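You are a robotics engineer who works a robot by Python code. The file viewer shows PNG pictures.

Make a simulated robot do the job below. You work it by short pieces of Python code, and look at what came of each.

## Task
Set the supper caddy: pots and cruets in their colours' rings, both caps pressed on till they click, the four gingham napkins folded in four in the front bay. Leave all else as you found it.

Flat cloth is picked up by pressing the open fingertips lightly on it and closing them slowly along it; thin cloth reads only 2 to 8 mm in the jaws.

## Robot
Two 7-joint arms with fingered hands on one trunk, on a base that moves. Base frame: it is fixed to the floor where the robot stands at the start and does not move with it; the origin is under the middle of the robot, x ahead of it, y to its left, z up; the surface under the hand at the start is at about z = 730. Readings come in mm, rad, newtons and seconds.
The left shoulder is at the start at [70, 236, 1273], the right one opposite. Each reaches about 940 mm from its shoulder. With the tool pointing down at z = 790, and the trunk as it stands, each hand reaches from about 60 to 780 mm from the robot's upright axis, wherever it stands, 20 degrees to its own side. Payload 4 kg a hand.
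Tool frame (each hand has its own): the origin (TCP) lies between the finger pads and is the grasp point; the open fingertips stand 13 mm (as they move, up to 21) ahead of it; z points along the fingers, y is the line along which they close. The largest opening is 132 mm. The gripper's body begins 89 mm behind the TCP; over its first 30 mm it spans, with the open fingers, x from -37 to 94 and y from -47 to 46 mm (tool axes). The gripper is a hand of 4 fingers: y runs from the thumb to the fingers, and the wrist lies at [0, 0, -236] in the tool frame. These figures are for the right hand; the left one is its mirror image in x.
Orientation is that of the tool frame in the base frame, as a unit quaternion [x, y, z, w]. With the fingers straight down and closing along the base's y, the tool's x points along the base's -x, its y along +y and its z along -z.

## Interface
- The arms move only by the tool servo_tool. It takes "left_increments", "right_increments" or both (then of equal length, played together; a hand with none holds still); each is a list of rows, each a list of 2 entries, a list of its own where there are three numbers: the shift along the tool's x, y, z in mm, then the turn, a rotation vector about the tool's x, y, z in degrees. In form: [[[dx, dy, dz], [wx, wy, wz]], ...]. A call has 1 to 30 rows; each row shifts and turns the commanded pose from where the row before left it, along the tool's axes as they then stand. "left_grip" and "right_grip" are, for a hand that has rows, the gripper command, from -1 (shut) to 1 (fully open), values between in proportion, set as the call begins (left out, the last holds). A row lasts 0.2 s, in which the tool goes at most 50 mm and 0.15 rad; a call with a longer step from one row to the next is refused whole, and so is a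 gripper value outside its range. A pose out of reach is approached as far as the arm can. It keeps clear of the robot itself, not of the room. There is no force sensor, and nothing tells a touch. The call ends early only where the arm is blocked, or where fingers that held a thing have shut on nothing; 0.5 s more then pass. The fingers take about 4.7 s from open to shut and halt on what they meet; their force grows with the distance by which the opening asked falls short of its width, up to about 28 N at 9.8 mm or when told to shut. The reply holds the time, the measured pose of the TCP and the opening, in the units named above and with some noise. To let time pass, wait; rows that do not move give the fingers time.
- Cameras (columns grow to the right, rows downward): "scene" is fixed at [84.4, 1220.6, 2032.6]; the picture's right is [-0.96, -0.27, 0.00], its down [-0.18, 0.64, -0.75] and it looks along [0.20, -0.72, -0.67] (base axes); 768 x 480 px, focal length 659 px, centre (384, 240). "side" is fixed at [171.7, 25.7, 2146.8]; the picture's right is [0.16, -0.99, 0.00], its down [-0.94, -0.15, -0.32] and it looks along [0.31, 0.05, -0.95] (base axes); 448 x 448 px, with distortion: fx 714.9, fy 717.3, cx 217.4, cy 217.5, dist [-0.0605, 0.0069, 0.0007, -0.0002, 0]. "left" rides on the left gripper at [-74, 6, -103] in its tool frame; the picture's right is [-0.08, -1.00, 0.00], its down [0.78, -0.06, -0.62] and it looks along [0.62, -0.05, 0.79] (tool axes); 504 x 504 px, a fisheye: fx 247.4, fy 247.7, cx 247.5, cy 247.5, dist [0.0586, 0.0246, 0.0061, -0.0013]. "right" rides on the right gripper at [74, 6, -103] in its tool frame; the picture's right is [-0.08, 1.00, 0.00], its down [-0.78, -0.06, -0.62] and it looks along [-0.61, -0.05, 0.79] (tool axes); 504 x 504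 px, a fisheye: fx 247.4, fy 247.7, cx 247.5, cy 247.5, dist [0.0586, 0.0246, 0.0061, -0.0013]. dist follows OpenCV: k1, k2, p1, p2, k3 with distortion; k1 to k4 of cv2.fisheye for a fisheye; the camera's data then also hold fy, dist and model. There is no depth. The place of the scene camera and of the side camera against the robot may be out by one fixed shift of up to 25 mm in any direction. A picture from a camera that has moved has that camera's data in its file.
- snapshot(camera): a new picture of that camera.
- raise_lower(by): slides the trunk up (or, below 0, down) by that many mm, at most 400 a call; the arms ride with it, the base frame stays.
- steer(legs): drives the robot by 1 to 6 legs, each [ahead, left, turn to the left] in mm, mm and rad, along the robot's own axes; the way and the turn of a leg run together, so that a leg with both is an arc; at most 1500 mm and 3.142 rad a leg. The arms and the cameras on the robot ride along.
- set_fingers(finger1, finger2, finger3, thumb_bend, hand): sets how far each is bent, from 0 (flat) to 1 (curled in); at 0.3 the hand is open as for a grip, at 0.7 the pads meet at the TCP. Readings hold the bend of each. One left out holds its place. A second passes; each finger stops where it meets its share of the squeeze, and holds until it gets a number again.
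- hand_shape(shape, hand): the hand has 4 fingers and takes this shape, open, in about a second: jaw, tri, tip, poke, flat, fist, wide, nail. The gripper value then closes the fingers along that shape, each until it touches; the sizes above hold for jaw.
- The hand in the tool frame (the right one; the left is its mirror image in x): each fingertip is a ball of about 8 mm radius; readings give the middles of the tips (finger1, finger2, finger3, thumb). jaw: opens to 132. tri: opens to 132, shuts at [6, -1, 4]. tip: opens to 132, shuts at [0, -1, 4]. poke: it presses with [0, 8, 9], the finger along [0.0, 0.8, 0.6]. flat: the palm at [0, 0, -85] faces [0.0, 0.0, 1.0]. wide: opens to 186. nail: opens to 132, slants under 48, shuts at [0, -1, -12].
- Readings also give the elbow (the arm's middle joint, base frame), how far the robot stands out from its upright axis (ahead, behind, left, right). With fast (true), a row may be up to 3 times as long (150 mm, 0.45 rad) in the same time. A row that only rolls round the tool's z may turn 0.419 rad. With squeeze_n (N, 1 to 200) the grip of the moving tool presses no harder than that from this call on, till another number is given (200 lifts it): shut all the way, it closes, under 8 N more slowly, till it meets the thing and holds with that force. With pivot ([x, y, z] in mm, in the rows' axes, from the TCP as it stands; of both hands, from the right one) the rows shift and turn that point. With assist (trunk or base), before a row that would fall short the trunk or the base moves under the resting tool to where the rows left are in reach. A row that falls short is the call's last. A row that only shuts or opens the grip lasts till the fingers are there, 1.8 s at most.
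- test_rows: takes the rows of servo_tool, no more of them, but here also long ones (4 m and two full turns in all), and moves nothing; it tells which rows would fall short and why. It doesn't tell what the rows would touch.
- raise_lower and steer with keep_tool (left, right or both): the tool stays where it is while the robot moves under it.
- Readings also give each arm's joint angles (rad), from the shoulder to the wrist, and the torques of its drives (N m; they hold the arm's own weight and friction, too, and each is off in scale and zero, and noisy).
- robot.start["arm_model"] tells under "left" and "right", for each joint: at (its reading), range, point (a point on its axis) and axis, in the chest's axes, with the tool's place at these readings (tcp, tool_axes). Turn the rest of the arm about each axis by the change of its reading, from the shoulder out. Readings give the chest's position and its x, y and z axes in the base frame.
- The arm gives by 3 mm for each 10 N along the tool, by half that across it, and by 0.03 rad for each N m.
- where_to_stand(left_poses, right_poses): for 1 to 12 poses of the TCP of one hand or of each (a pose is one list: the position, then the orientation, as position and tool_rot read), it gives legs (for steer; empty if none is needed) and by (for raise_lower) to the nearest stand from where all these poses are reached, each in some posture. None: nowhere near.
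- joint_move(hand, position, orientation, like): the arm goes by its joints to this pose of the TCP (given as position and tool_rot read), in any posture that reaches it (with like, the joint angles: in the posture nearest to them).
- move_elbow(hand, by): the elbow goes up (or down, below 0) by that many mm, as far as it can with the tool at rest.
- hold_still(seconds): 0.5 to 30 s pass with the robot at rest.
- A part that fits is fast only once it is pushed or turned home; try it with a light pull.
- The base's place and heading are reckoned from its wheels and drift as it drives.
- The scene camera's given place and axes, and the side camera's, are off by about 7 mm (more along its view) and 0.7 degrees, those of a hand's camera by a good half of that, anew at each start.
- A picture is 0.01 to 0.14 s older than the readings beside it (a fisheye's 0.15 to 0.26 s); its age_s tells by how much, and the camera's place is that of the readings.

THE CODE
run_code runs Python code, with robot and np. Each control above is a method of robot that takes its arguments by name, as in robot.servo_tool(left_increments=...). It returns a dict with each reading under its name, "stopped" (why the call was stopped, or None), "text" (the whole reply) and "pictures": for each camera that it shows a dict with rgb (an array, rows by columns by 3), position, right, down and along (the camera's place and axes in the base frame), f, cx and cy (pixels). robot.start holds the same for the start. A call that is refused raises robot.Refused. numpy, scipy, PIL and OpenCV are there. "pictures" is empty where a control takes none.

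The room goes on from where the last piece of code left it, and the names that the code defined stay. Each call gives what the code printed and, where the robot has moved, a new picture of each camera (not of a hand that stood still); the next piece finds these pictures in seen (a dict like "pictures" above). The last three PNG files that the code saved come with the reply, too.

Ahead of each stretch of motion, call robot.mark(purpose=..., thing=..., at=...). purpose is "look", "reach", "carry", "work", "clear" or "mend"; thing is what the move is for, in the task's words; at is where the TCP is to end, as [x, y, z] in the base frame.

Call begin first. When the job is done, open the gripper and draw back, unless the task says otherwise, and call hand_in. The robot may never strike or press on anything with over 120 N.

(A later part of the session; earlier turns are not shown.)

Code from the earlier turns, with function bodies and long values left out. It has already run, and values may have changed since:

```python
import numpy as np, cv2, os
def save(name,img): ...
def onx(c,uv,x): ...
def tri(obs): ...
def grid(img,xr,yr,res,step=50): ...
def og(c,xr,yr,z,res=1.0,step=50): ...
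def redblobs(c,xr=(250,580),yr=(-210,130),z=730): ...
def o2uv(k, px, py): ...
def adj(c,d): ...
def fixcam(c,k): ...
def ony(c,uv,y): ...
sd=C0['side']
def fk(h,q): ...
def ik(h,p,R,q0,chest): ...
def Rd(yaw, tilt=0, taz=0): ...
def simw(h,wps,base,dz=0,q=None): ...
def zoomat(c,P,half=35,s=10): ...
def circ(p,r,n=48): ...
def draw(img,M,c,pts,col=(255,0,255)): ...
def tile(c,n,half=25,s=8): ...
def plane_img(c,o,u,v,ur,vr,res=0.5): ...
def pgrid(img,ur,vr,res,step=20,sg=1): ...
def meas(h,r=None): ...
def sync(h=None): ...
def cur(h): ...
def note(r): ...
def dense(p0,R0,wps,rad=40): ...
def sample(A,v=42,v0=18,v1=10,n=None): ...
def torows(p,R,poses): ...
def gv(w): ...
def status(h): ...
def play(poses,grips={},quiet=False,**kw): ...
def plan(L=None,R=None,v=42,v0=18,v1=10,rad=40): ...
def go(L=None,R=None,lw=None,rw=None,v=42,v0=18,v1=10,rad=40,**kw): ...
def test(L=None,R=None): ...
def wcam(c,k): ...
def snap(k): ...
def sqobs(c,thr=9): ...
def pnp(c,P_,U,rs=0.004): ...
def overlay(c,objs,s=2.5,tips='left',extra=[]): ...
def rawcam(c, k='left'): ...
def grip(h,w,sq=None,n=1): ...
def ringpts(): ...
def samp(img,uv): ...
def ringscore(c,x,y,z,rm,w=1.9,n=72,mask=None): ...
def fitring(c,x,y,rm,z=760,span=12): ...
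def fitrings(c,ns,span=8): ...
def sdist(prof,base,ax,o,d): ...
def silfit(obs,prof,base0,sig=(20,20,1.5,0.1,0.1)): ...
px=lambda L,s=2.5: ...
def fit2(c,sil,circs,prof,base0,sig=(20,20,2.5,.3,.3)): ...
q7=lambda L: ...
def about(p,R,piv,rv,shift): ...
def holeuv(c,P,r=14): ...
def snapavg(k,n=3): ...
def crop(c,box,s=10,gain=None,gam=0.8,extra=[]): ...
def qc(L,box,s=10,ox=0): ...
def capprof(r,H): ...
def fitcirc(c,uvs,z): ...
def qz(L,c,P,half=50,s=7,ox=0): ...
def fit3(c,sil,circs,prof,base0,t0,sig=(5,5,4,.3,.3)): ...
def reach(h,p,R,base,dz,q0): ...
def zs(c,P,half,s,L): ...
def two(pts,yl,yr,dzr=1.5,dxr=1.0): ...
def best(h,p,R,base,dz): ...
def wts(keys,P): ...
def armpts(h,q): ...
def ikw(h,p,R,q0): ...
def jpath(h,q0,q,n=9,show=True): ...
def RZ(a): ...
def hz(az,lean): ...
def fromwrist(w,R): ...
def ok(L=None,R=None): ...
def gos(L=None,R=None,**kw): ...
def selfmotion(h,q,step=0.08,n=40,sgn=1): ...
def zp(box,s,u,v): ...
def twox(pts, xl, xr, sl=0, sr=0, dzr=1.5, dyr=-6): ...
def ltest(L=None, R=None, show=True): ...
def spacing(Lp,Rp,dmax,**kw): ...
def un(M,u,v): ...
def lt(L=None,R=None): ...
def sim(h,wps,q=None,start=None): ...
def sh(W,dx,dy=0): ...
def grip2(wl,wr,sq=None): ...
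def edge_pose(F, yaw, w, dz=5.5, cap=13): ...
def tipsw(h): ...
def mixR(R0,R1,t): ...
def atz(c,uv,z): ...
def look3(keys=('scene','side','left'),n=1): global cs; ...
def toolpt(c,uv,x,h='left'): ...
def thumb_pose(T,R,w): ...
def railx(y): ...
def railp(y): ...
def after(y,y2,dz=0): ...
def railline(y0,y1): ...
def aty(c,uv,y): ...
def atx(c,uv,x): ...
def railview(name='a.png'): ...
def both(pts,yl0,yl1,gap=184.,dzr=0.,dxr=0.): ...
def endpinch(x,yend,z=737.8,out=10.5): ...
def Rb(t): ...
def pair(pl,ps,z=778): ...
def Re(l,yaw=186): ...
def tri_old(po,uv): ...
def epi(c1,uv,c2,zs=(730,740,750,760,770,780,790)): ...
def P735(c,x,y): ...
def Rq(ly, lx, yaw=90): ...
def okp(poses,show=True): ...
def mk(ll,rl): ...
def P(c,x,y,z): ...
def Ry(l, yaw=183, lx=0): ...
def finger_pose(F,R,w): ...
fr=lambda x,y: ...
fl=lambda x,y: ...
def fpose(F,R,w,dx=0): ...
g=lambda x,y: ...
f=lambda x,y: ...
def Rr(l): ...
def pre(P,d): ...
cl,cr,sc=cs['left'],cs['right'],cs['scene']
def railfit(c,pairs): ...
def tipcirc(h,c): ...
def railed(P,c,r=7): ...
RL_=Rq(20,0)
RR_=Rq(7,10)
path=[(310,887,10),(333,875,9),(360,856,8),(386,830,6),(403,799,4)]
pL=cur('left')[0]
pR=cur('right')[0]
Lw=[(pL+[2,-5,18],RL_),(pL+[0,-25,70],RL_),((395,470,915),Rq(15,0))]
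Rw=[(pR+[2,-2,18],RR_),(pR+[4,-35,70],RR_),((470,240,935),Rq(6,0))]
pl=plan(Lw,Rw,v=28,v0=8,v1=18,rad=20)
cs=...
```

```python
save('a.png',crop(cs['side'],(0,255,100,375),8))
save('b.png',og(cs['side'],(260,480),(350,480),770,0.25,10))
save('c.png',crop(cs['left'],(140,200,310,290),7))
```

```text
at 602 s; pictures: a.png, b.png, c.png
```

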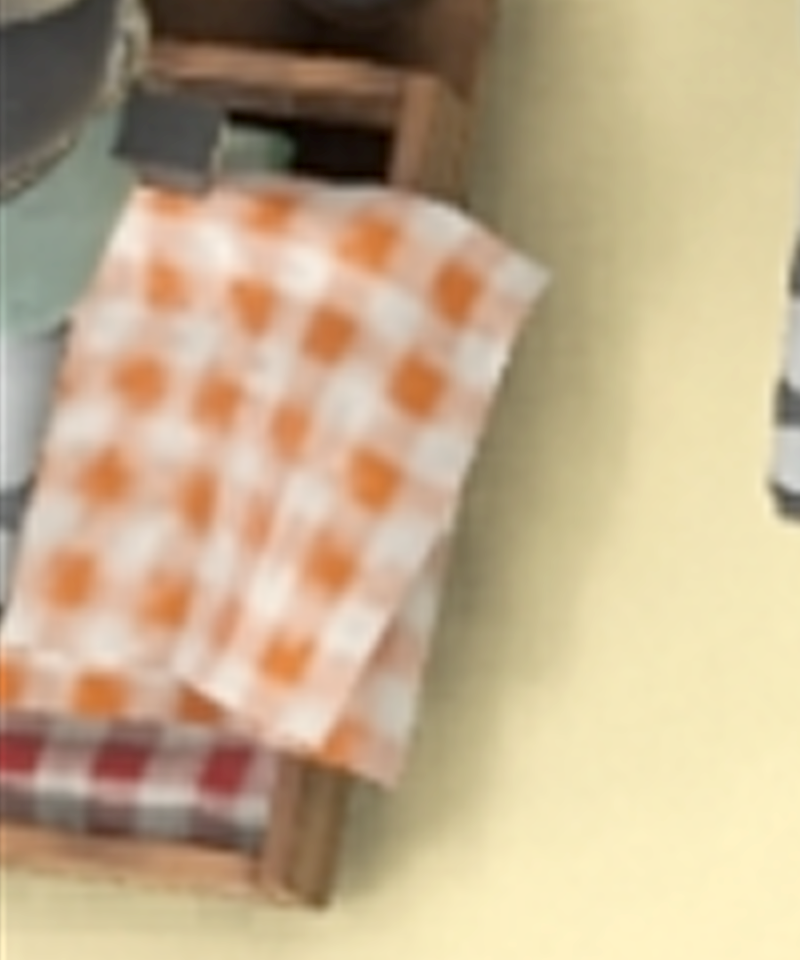

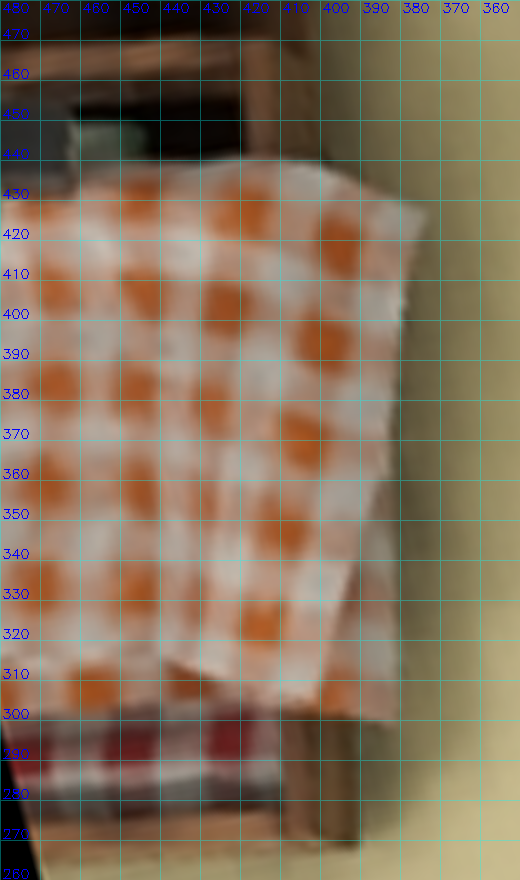

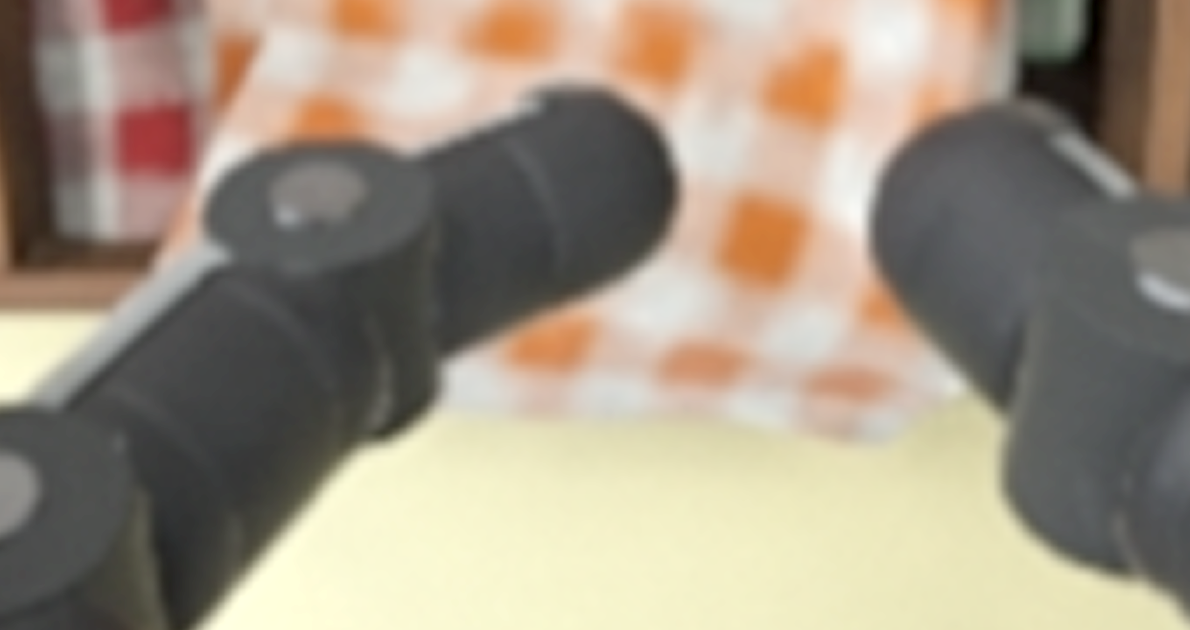

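```python
R43=Ry(43)
F0=(378,352,760)
Lw=[((388,410,885),mixR(Rq(15,0),R43,0.6)),(fpose((378,346,800),R43,70)[0],R43),fpose((378,356,752),R43,70)]
Rw=[((540,120,985),Rq(3,-5)),((575,10,1005),Rd(90,10,0))]
pl=plan(Lw,Rw,v=36,v0=14,v1=10,rad=30)
print(len(pl['left']))
# the right hand goes ahead
n=len(pl['left']); pr=plan(None,Rw,v=40,v0=20,v1=12)['right']; pl['right']=pr+[pr[-1]]*(n-len(pr)) if len(pr)<=n else pl['right']
if okp(pl):
    robot.mark(purpose='reach',thing='orange napkin',at=Lw[-1][0].round().tolist())
    note(robot.hand_shape(shape='jaw',hand='left'))
    play(pl,{'left':gv(70)})
    tipsw('left')
    cs=look3(('left','right','scene'),3)
    save('a.png',crop(cs['left'],(120,110,380,330),4.5))
```

```text
18
left at [375.9 384.1 785.3] off cmd [-0.6  0.1  0.3] ang 0.3 w 69.6 bend [0.49, 0.49, 0.49, 0.49] q [1.3, -0.23, -2.52, 1.44, -1.4, 0.02, 1.83] elb [409.0, 347.0, 1239.0] t 607.8
right at [ 575.2    9.6 1004.7] off cmd [ 0.2 -0.4 -0.3] ang 0.1 w 14.0 bend [0.0, 0.66, 0.01, 0.66] q [1.85, 0.64, -2.08, 1.87, -1.12, -0.05, -0.36] elb [383.0, -211.0, 1418.0] t 607.8
tool [ 0.2 42.6  6. ] [ -0.1 -45.7   3.7] world F [377.3 357.1 751.8] T [374.1 420.  813.8]
at 608 s; pictures: scene, right, left, side, a.png
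```

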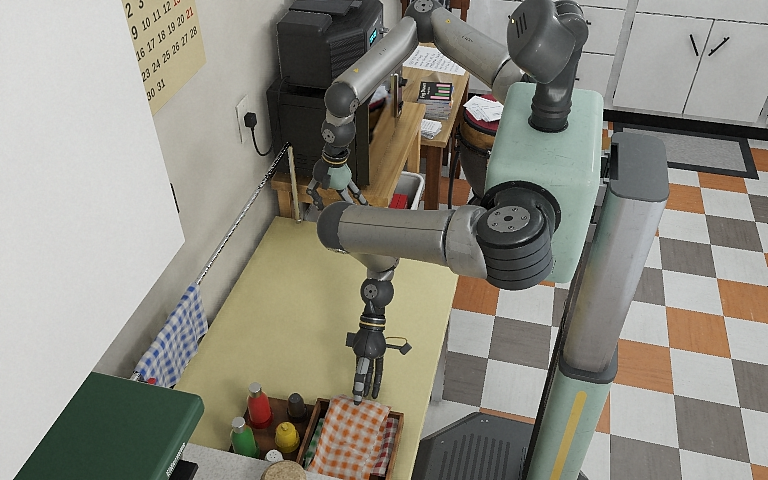

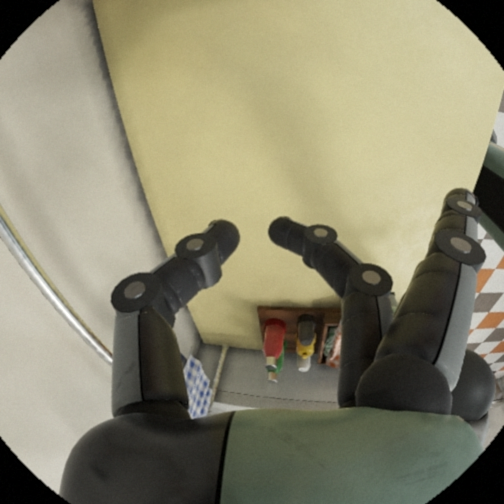

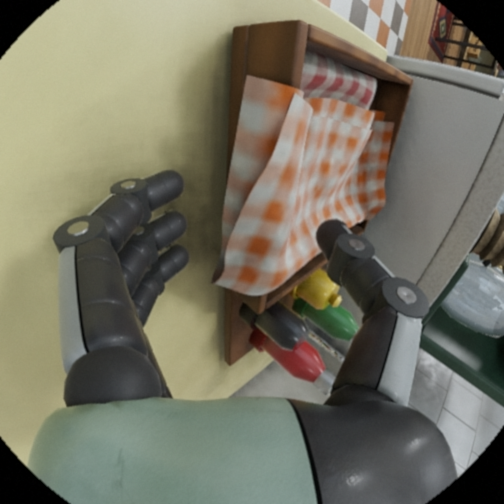

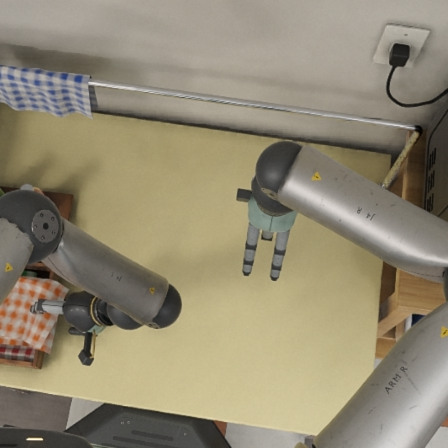

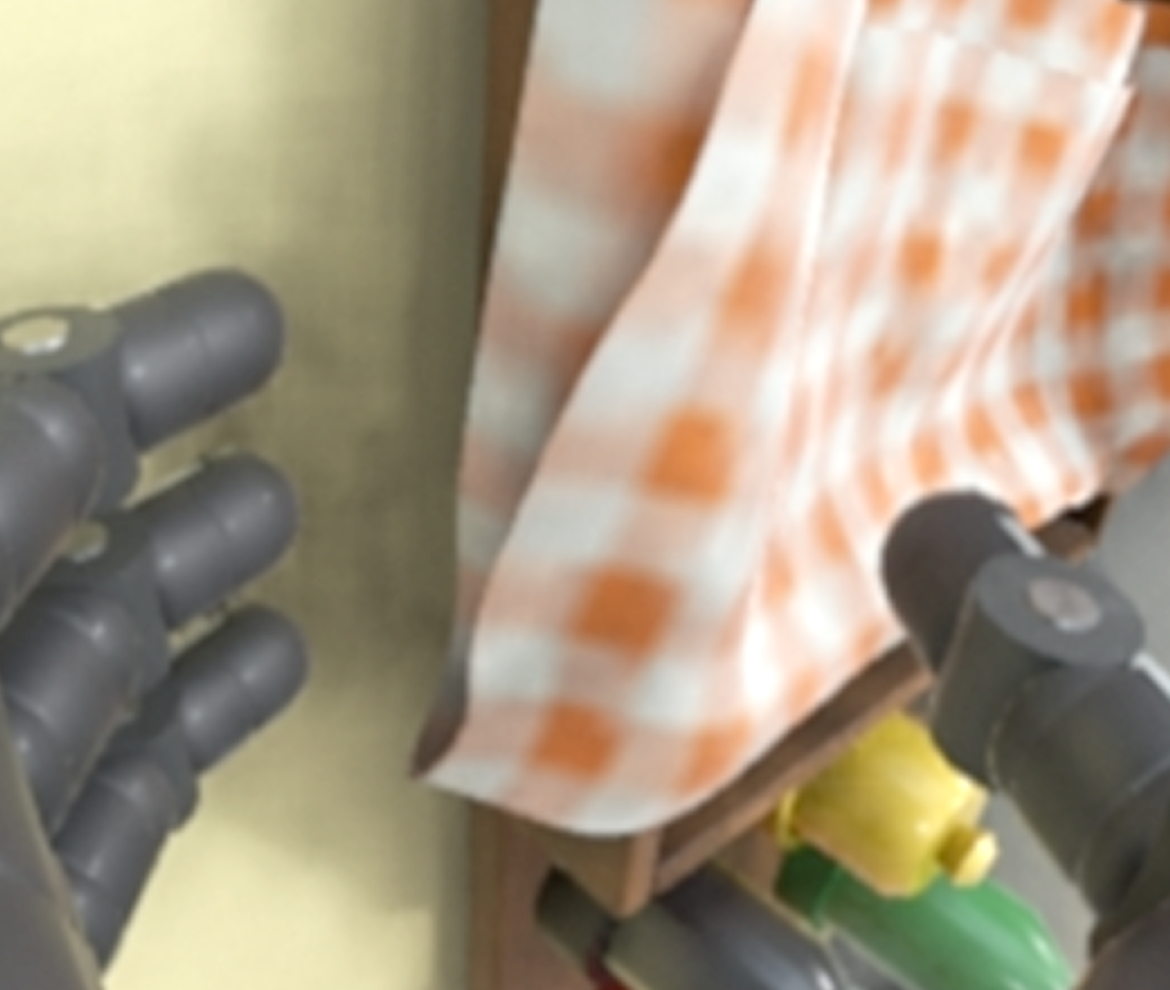

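```python
cl,sd=cs['left'],cs['side']
print(tri([(cl,(247,76)),(sd,(49.8,353.5))]))
print(tri([(cl,(211.6,282)),(sd,(68.8,289))]))
print(tri([(cl,(222,217)),(sd,(56.9,320))]))
print('wall foot',atz(cl,(233,30),727),atz(cl,(225,290),727),atz(cl,(230,363),727))
print('wall top',atz(cl,(300,21),777),atz(cl,(120+628/4.5,110+912/4.5),777))
```

```text
Traceback (most recent call last):
  File "code324", line 1, in <module>
    cl,sd=cs['left'],cs['side']
                     ~~^^^^^^^^
KeyError: 'side'
at 608 s; pictures: none, as the robot has not moved
```

```python
cl=cs['left']; sd=snapavg('side',1)
print(tri([(cl,(247,76)),(sd,(49.8,353.5))]))
print(tri([(cl,(211.6,282)),(sd,(68.8,289))]))
print(tri([(cl,(222,217)),(sd,(56.9,320))]))
print('wall foot',atz(cl,(233,30),727),atz(cl,(225,290),727),atz(cl,(230,363),727))
print('wall top',atz(cl,(300,21),777),atz(cl,(120+628/4.5,110+912/4.5),777))
```

```text
(array([301. , 379.3, 777.4]), [np.float64(2.827130470530554), np.float64(2.8271304705304985)])
(array([428.1, 378.6, 759.8]), [np.float64(2.8105377420717916), np.float64(2.8105377420718245)])
(array([365.9, 378.3, 774.5]), [np.float64(3.764837170652828), np.float64(3.7648371706527173)])
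wall foot [274.3 412.  727. ] [488.3 423.9 727. ] [664.8 443.6 727. ]
wall top [274.2 409.  777. ] [472.7 419.9 777. ]
at 608 s; pictures: none, as the robot has not moved
```

```python
Fs=[(378,364,746),(378,374,743),(378,386,743),(378,396,744),(378,399,749),(378,399,757),(378,399,763),(378,399,767)]
pl={'left':[fpose(F,R43,70) for F in Fs]}
if okp(pl):
    robot.mark(purpose='reach',thing='orange napkin',at=pl['left'][-1][0].round().tolist())
    play(pl)
    tipsw('left')
    cs=look3(('left',),3)
    save('a.png',crop(cs['left'],(120,60,380,330),4))
```

```text
left at [376.2 426.6 800.6] off cmd [-0.3 -0.4  0.6] ang 0.3 w 70.0 bend [0.49, 0.49, 0.49, 0.49] q [1.36, -0.12, -2.52, 1.58, -1.38, -0.04, 1.85] elb [424.0, 384.0, 1256.0] t 609.7
tool [ 0.2 42.6  6. ] [ -0.1 -45.7   3.7] world F [377.6 399.6 767.1] T [374.5 462.5 829.1]
at 610 s; pictures: scene, left, side, a.png
```

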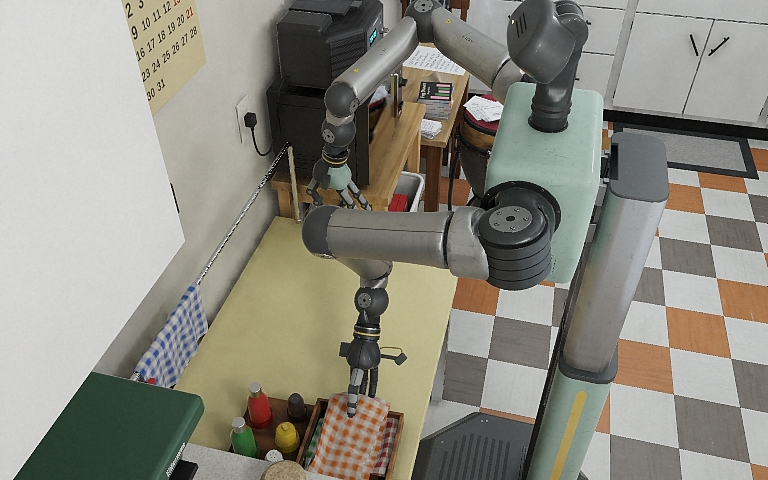

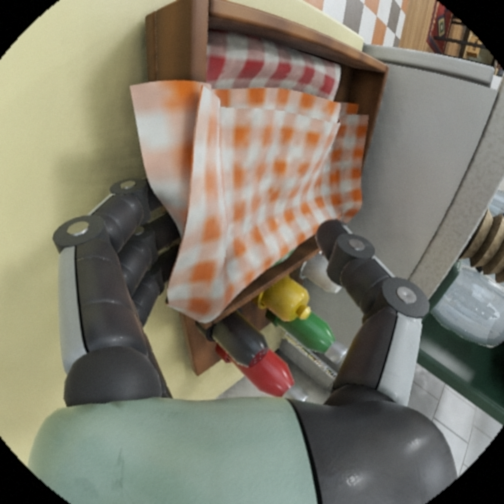

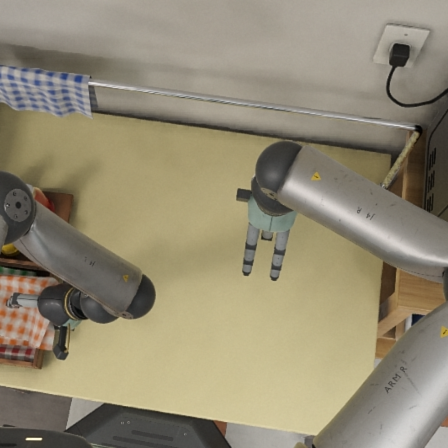

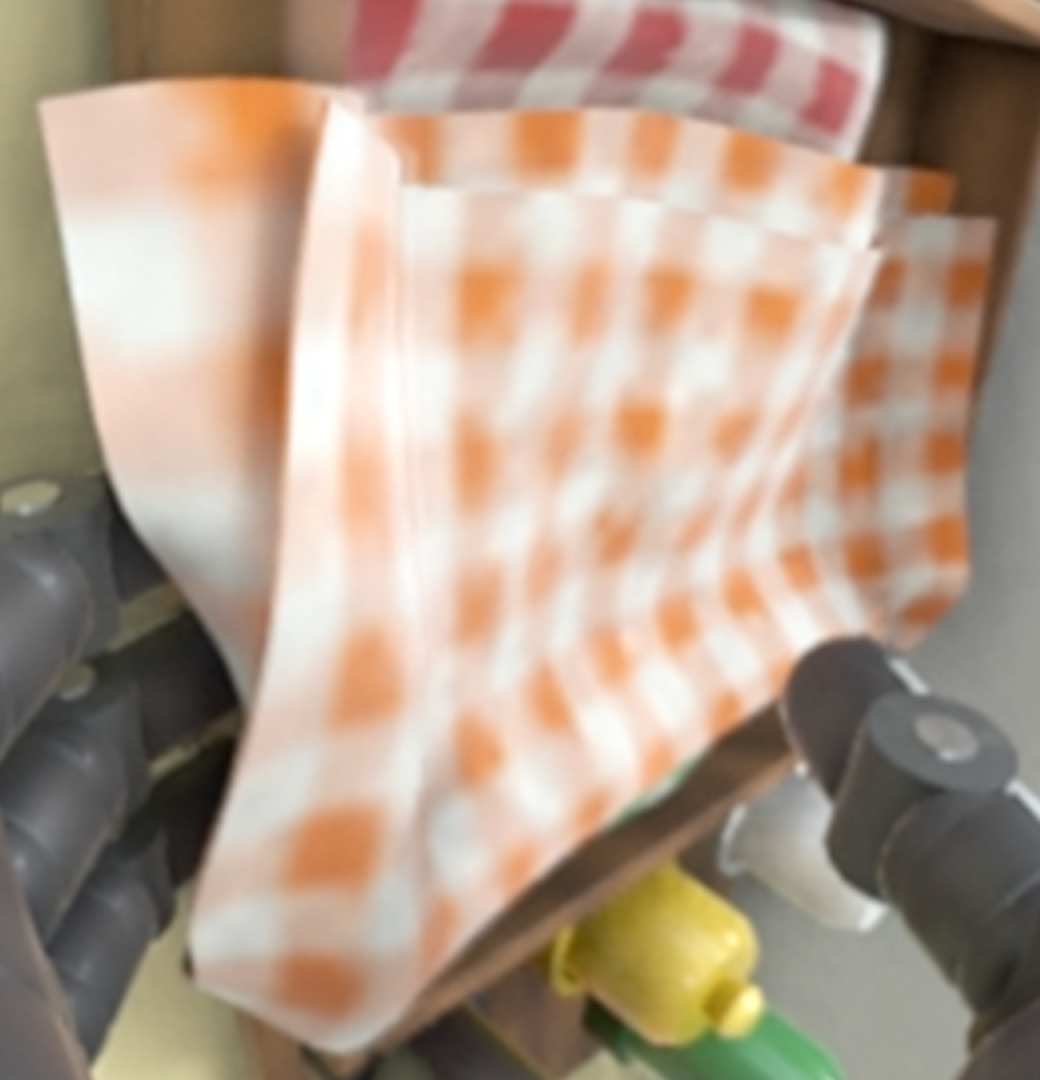

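```python
ws=np.linspace(70,13,11)[1:]; ts=np.linspace(0,1,11)[1:]
pl={'left':[fpose((378,399-4*t,767+12*min(1,t*1.4)),R43,w) for w,t in zip(ws,ts)]}
if okp(pl):
    robot.mark(purpose='reach',thing='orange napkin',at=pl['left'][-1][0].round().tolist())
    play(pl,{'left':gv(13)},squeeze_n=16)
    tipsw('left')
    cs=look3(('left',),3)
    save('a.png',crop(cs['left'],(150,80,350,330),4.3))
```

```text
left at [377.5 402.2 793. ] off cmd [-0.1  0.   0.5] ang 0.4 w 13.2 bend [0.66, 0.66, 0.67, 0.67] q [1.33, -0.18, -2.51, 1.5, -1.4, -0.01, 1.83] elb [416.0, 365.0, 1246.0] t 612.4
tool [-0.4 14.3  4.9] [  0.6 -12.3   2.1] world F [377.4 395.1 779.6] T [377.6 412.6 799.9]
at 613 s; pictures: scene, left, side, a.png
```

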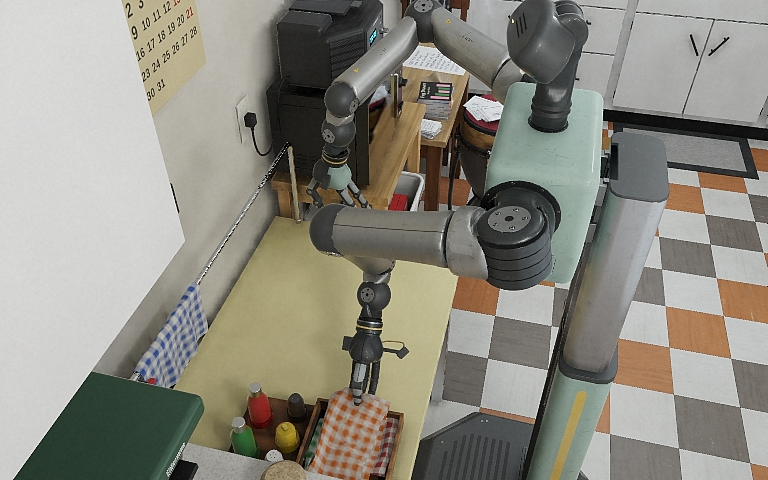

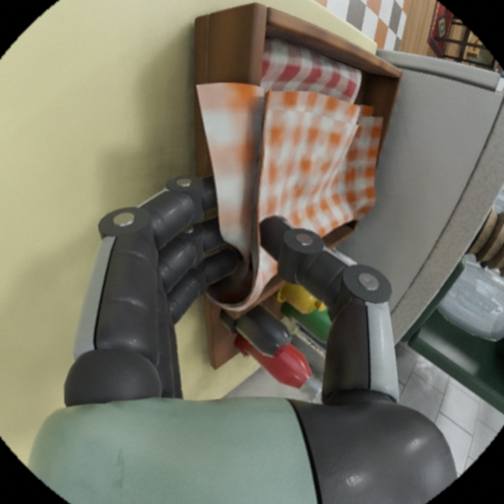

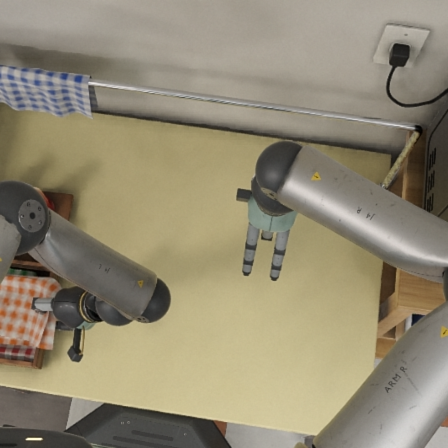

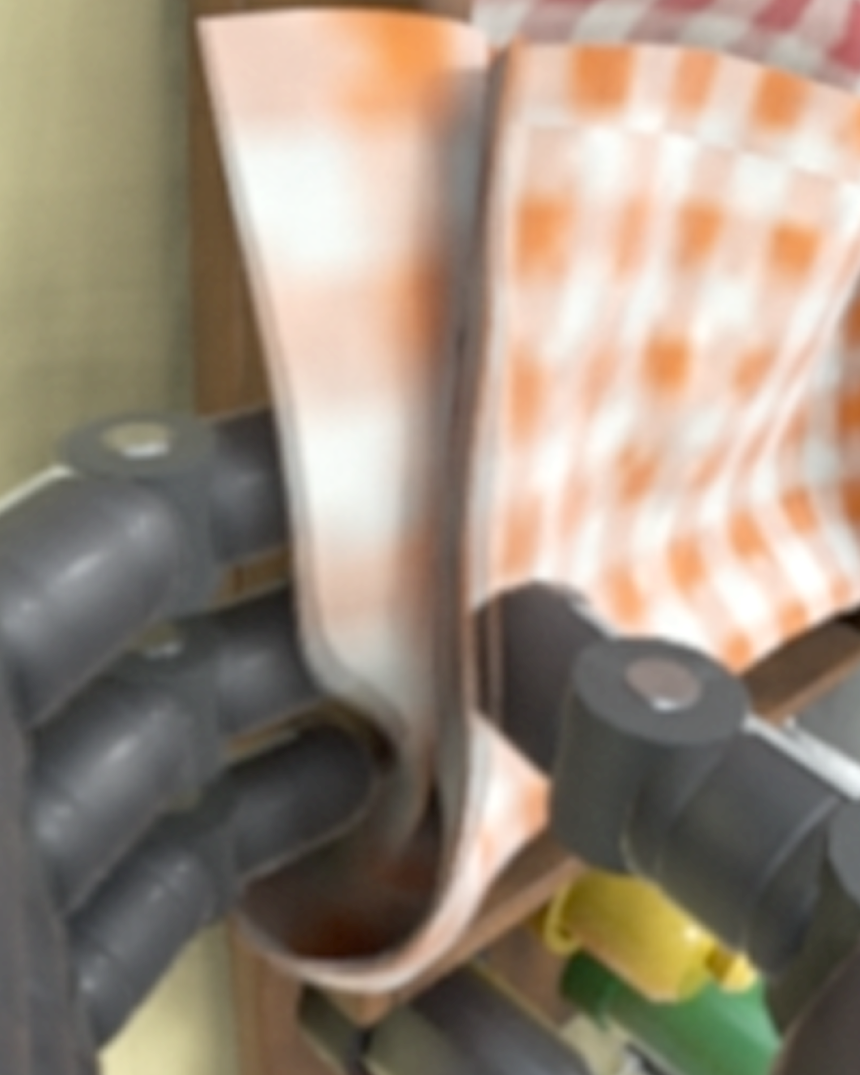

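```python
r=note(robot.set_fingers(finger1=.68,finger2=.79,finger3=.68,thumb_bend=.79,hand='left'))
status('left'); tipsw('left')
cs=look3(('left','scene'),3)
save('a.png',crop(cs['left'],(150,80,350,330),4.3))
```

```text
left at [377.5 402.5 793. ] off cmd [-0.1  0.3  0.5] ang 0.4 w 12.8 bend [0.68, 0.67, 0.68, 0.73] q [1.33, -0.18, -2.51, 1.5, -1.4, -0.01, 1.83] elb [417.0, 365.0, 1246.0] t 613.8
tool [-0.4 14.3  4.9] [ 0.4 -3.   0.9] world F [377.4 395.4 779.6] T [377.8 405.3 794.4]
at 614 s; pictures: scene, side, a.png
```

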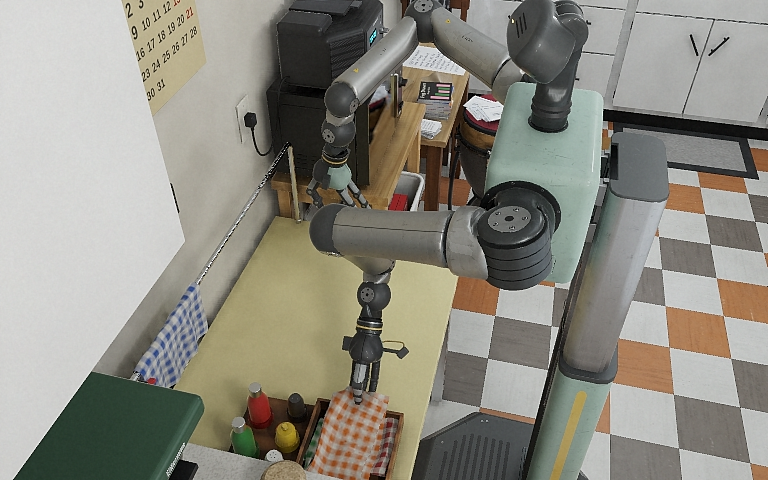

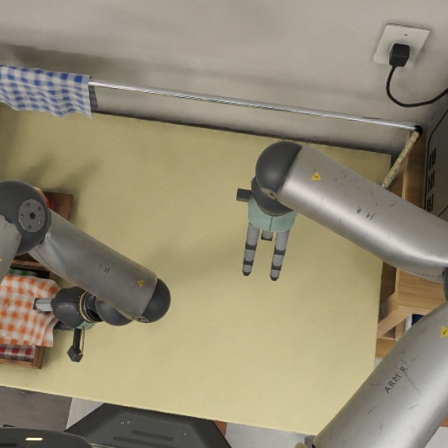

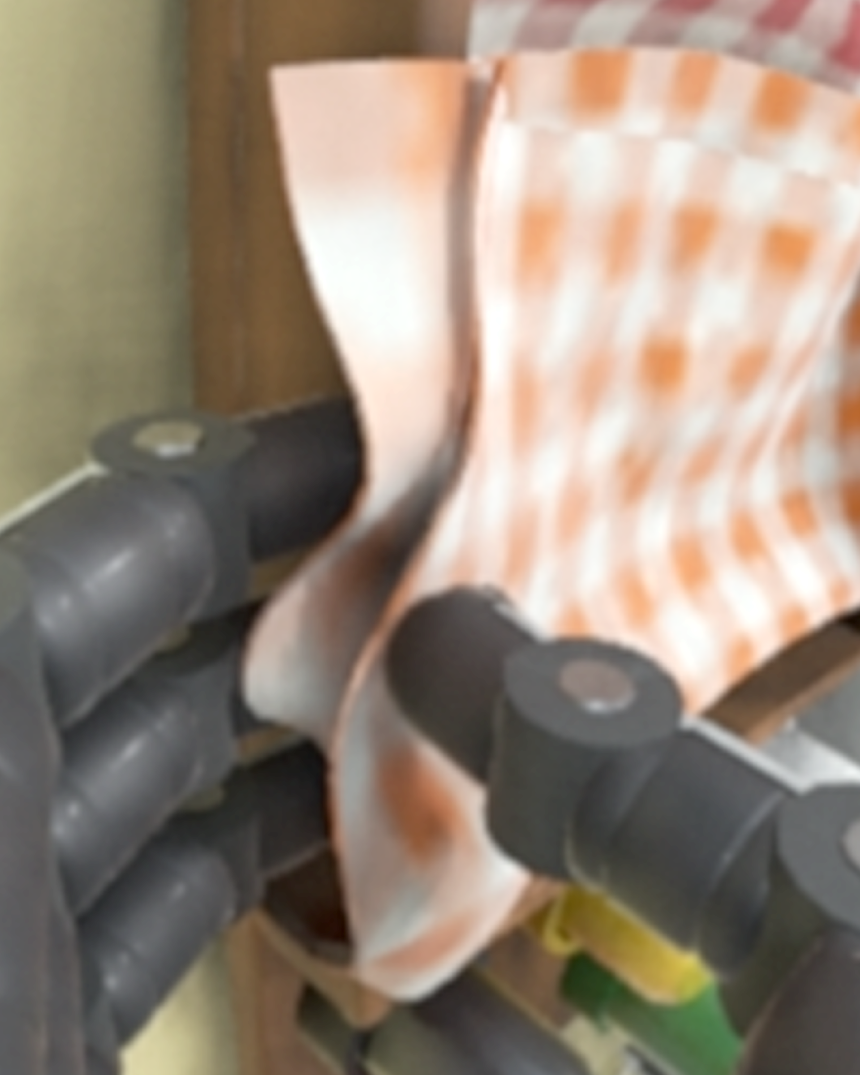

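```python
Lw=[((378,391,806),R43),((378,368,829),R43)]
pl=plan(Lw,None,v=10,v0=7,v1=6,rad=10)
if okp(pl):
    robot.mark(purpose='work',thing='orange napkin',at=[378,368,829])
    play(pl); tipsw('left')
    cs=look3(('left','scene','side'),3)
    save('a.png',crop(cs['left'],(190,90,400,330),4.3))
    save('b.png',crop(cs['scene'],(280,370,420,480),6.5))
    save('c.png',og(cs['left'],(250,480),(380,640),770,0.3,20))
```

```text
left at [378.  367.8 830.1] off cmd [ 0.  -0.2  1.1] ang 0.4 w 12.8 bend [0.68, 0.66, 0.68, 0.74] q [1.42, -0.26, -2.48, 1.56, -1.41, 0.1, 1.88] elb [417.0, 337.0, 1279.0] t 615.5
tool [-0.4 14.3  4.9] [ 0.9 -2.3  0.1] world F [377.9 360.7 816.7] T [378.8 369.6 831.6]
at 616 s; pictures: scene, left, side, a.png, b.png, c.png
```

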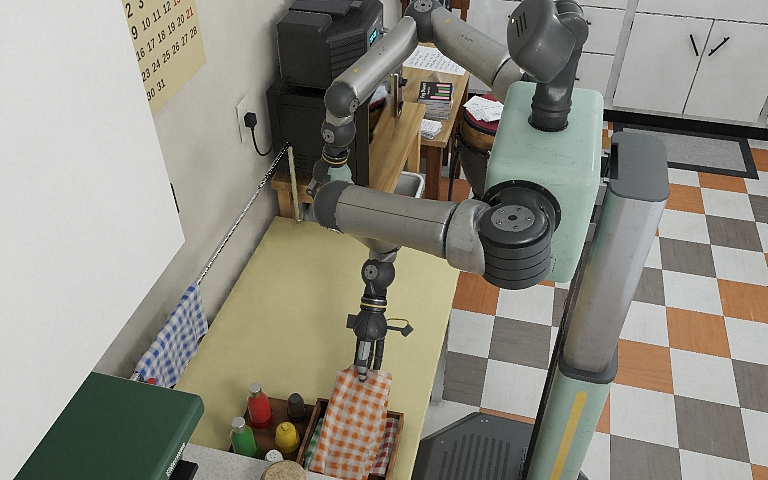

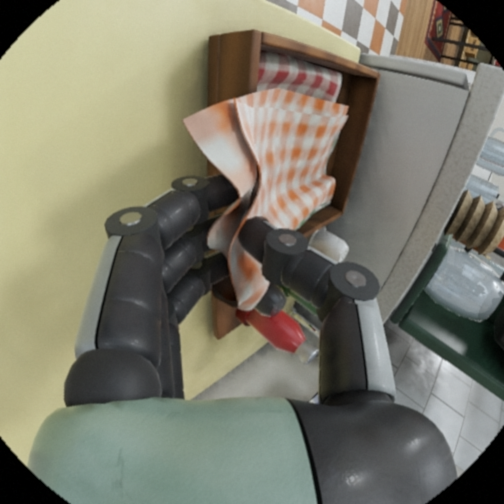

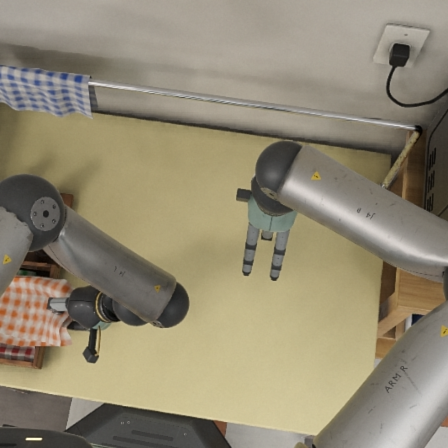

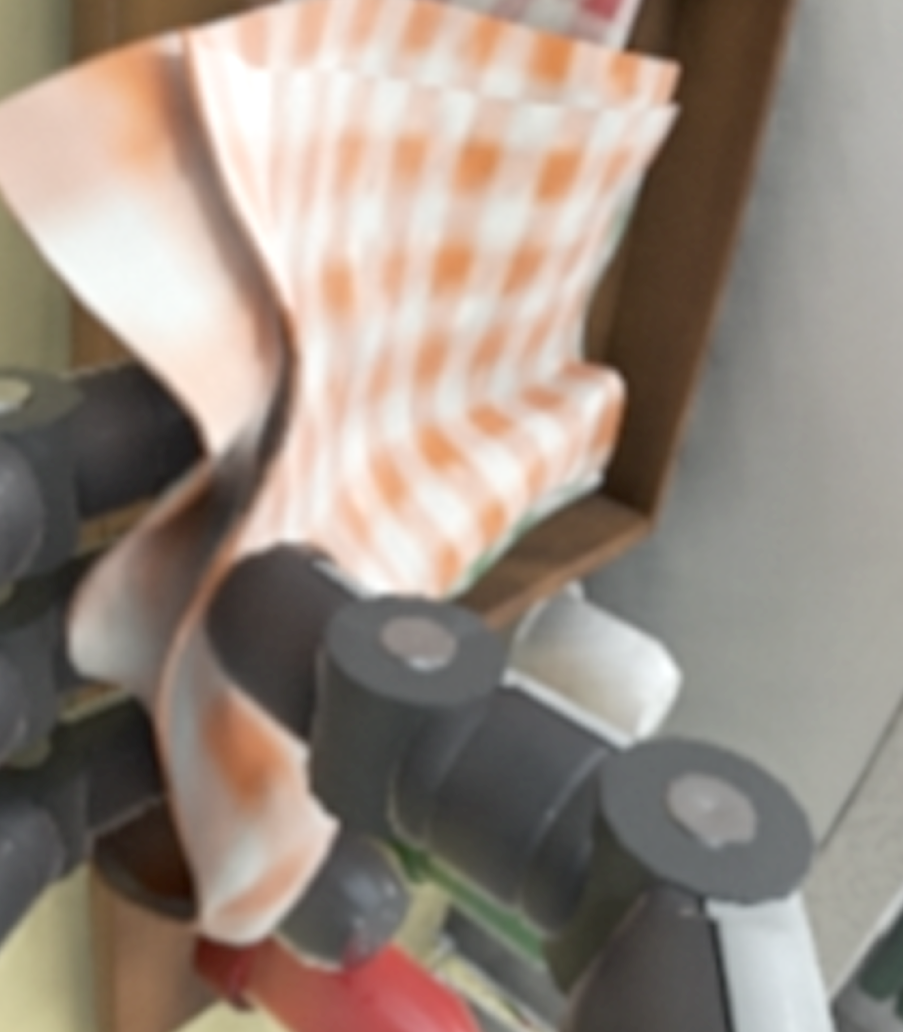

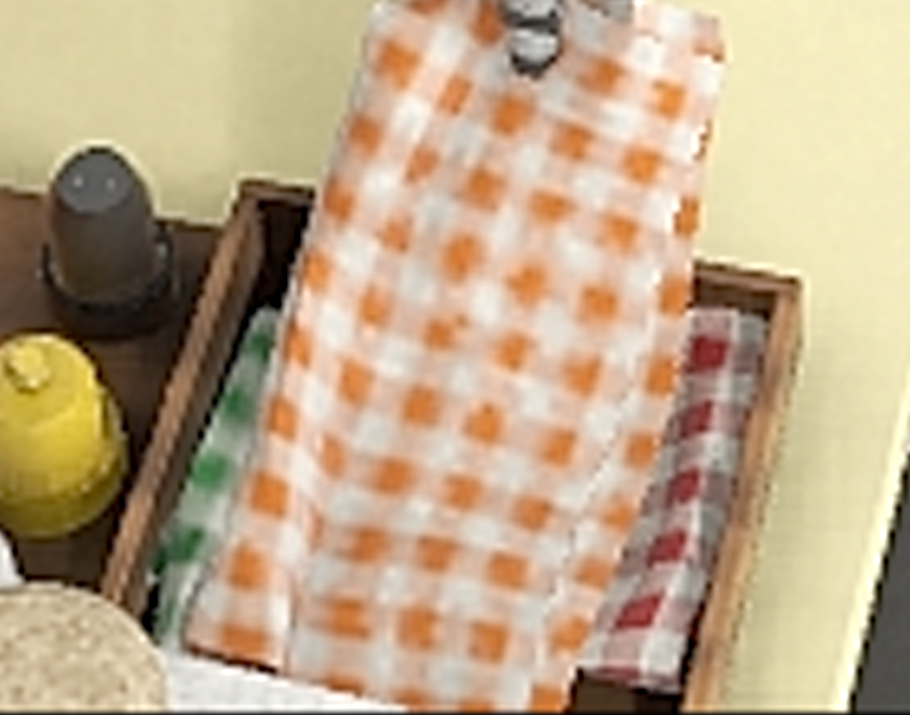

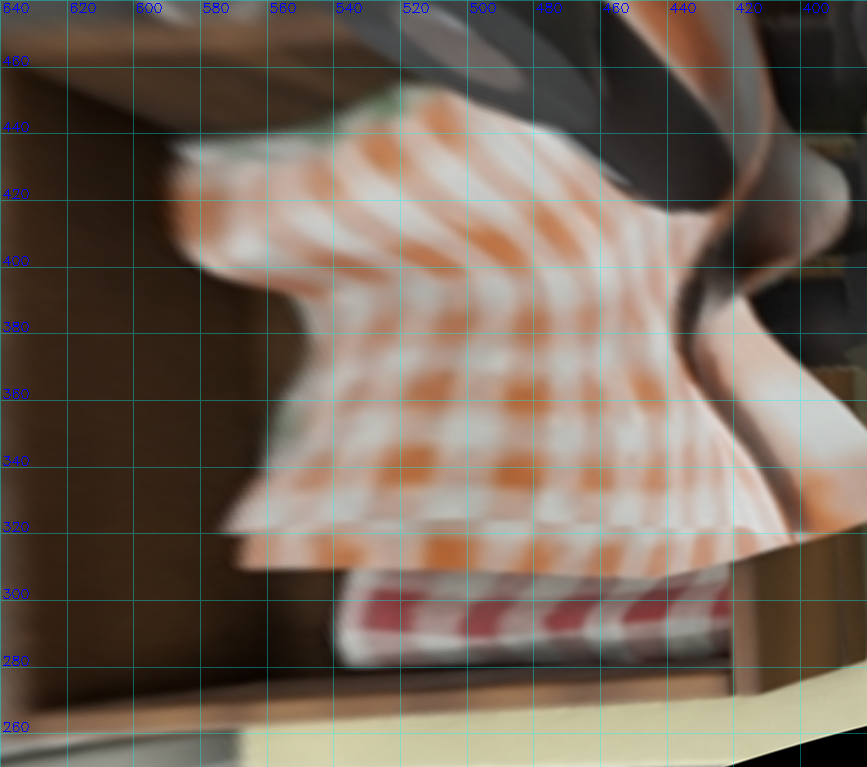

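```python
Lw=[((378,394,850),Ry(36)),((377,440,863),Ry(24)),((376,487,855),Ry(12)),((375,520,834),Ry(3))]
pl=plan(Lw,None,v=17,v0=9,v1=9,rad=20)
if okp(pl):
    robot.mark(purpose='work',thing='orange napkin',at=[375,545,800])
    play(pl); tipsw('left')
    cs=look3(('left','scene','side'),3)
    save('a.png',crop(cs['left'],(120,80,380,330),4))
    save('b.png',crop(cs['scene'],(280,370,420,480),6.5))
```

```text
left at [375.2 520.9 834.4] off cmd [0.2 0.9 0.4] ang 0.2 w 12.4 bend [0.68, 0.66, 0.68, 0.74] q [1.5, 1.02, -2.27, 2.08, -0.94, -0.41, 1.01] elb [294.0, 727.0, 1318.0] t 619.1
tool [-0.1 15.1  5.5] [ 0.6 -2.4 -0.8] world F [375.9 506.1 828.2] T [375.7 523.3 835.3]
at 619 s; pictures: scene, left, side, a.png, b.png
```

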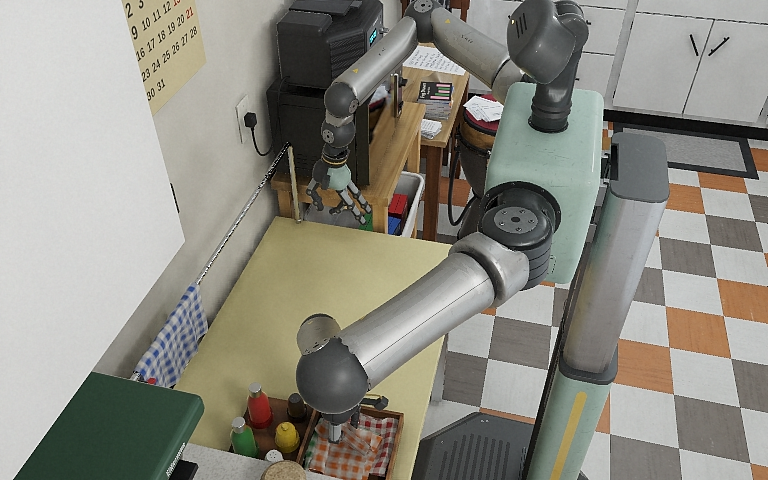

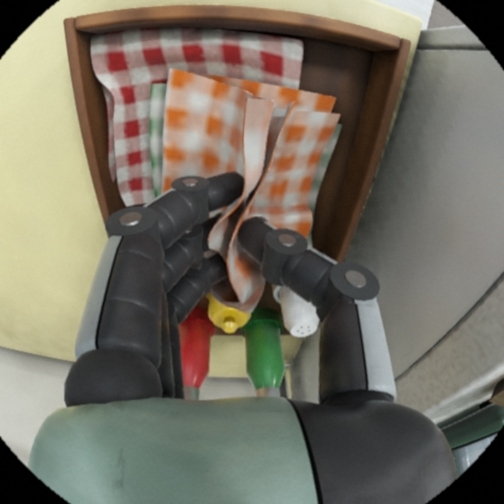

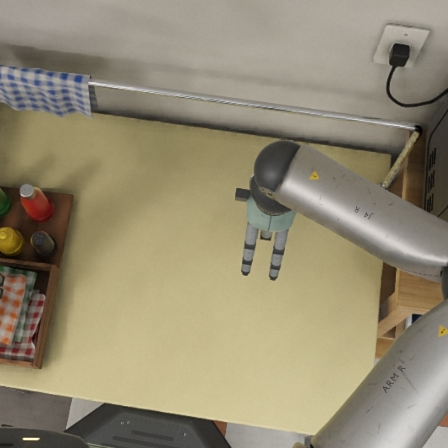

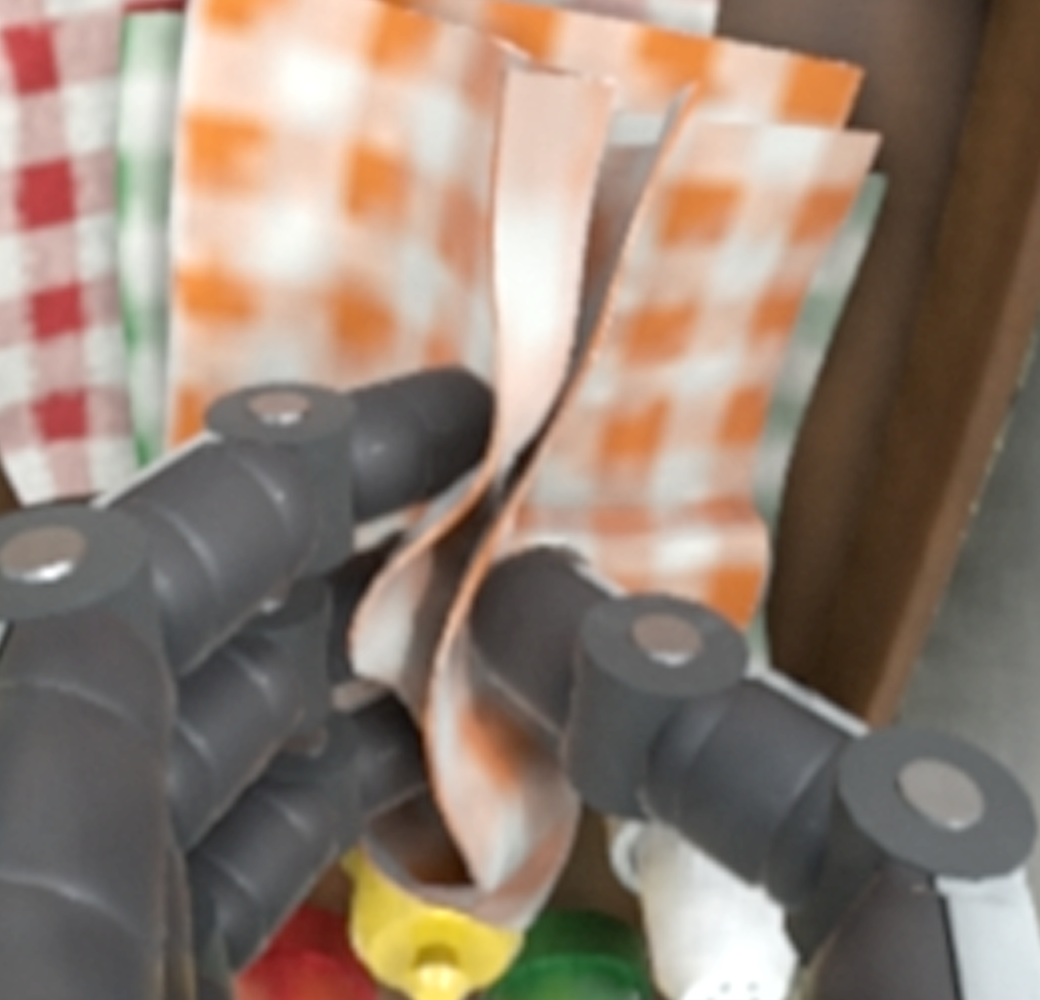

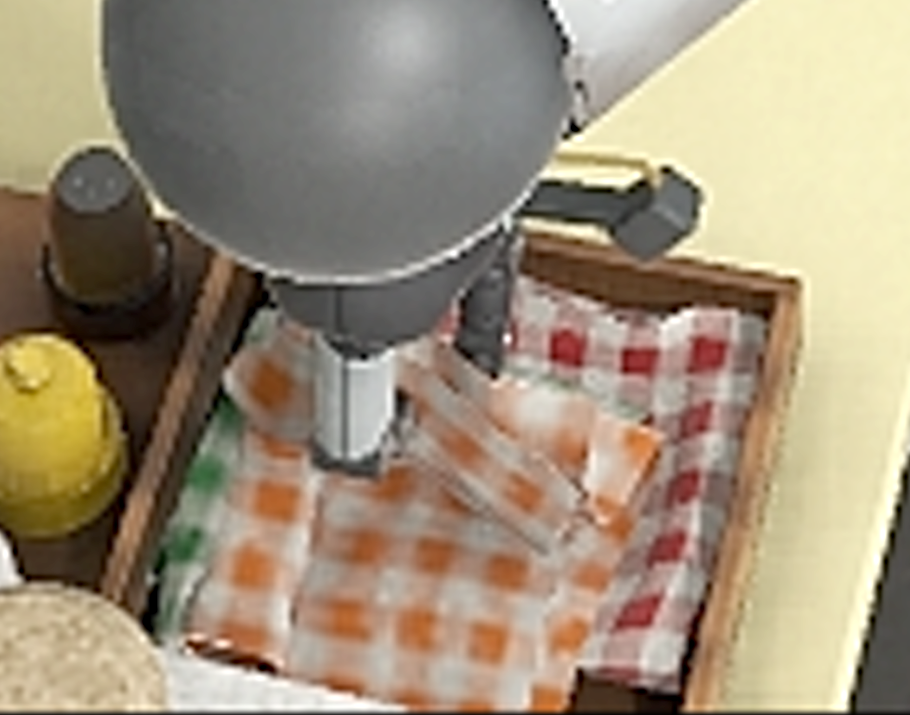

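```python
cl=cs['left']
for z in (765,772,780):
    print(z,'crease',atz(cl,(168,70),z).round(),atz(cl,(162,170),z).round(),'end',atz(cl,(335.5,97),z).round(),atz(cl,(340,113),z).round(),atz(cl,(312,205),z).round())
save('c.png',og(cl,(270,440),(400,620),772,0.25,10))
```

```text
765 crease [303. 465. 765.] [372. 461. 765.] end [306. 575. 765.] [316. 581. 765.] [390. 579. 765.]
772 crease [303. 467. 772.] [369. 463. 772.] end [306. 572. 772.] [315. 578. 772.] [386. 576. 772.]
780 crease [303. 469. 780.] [366. 465. 780.] end [306. 569. 780.] [315. 575. 780.] [382. 573. 780.]
at 619 s; pictures: c.png
```

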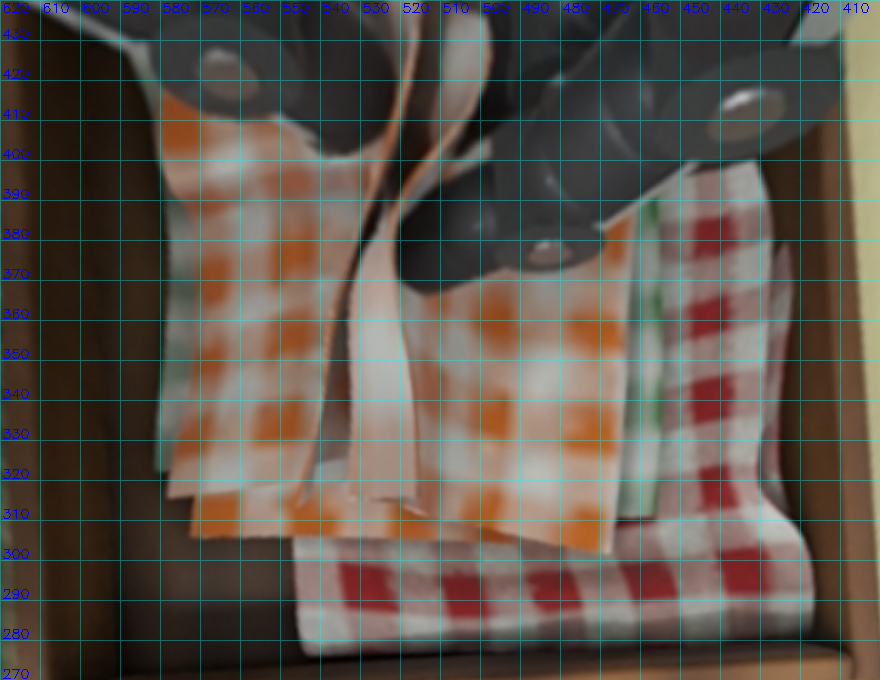

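```python
sc=cs['scene']
print('inner',tri([(cl,(293.5,101)),(sc,(363.8,454.9))]))
print('outer',tri([(cl,(272.5,100)),(sc,(368.5,452.5))]))
print('outer b',tri([(cl,(247,96)),(sc,(372.3,450))]))
print('crease corner',tri([(cl,(168,70)),(sc,(381.5,436.5))]))
save('a.png',crop(sc,(335,415,395,475),14)); save('b.png',crop(cl,(220,75,320,175),9))
```

```text
inner (array([315.9, 538.2, 806.3]), [np.float64(4.035730795496758), np.float64(4.035730795496832)])
outer (array([313.3, 527.7, 800.8]), [np.float64(0.17504790902382714), np.float64(0.17504790902377557)])
outer b (array([311.4, 514.6, 790.6]), [np.float64(2.4782614955381095), np.float64(2.4782614955381854)])
crease corner (array([302.6, 466.4, 770.8]), [np.float64(0.3081967412222799), np.float64(0.3081967412223985)])
at 619 s; pictures: a.png, b.png
```

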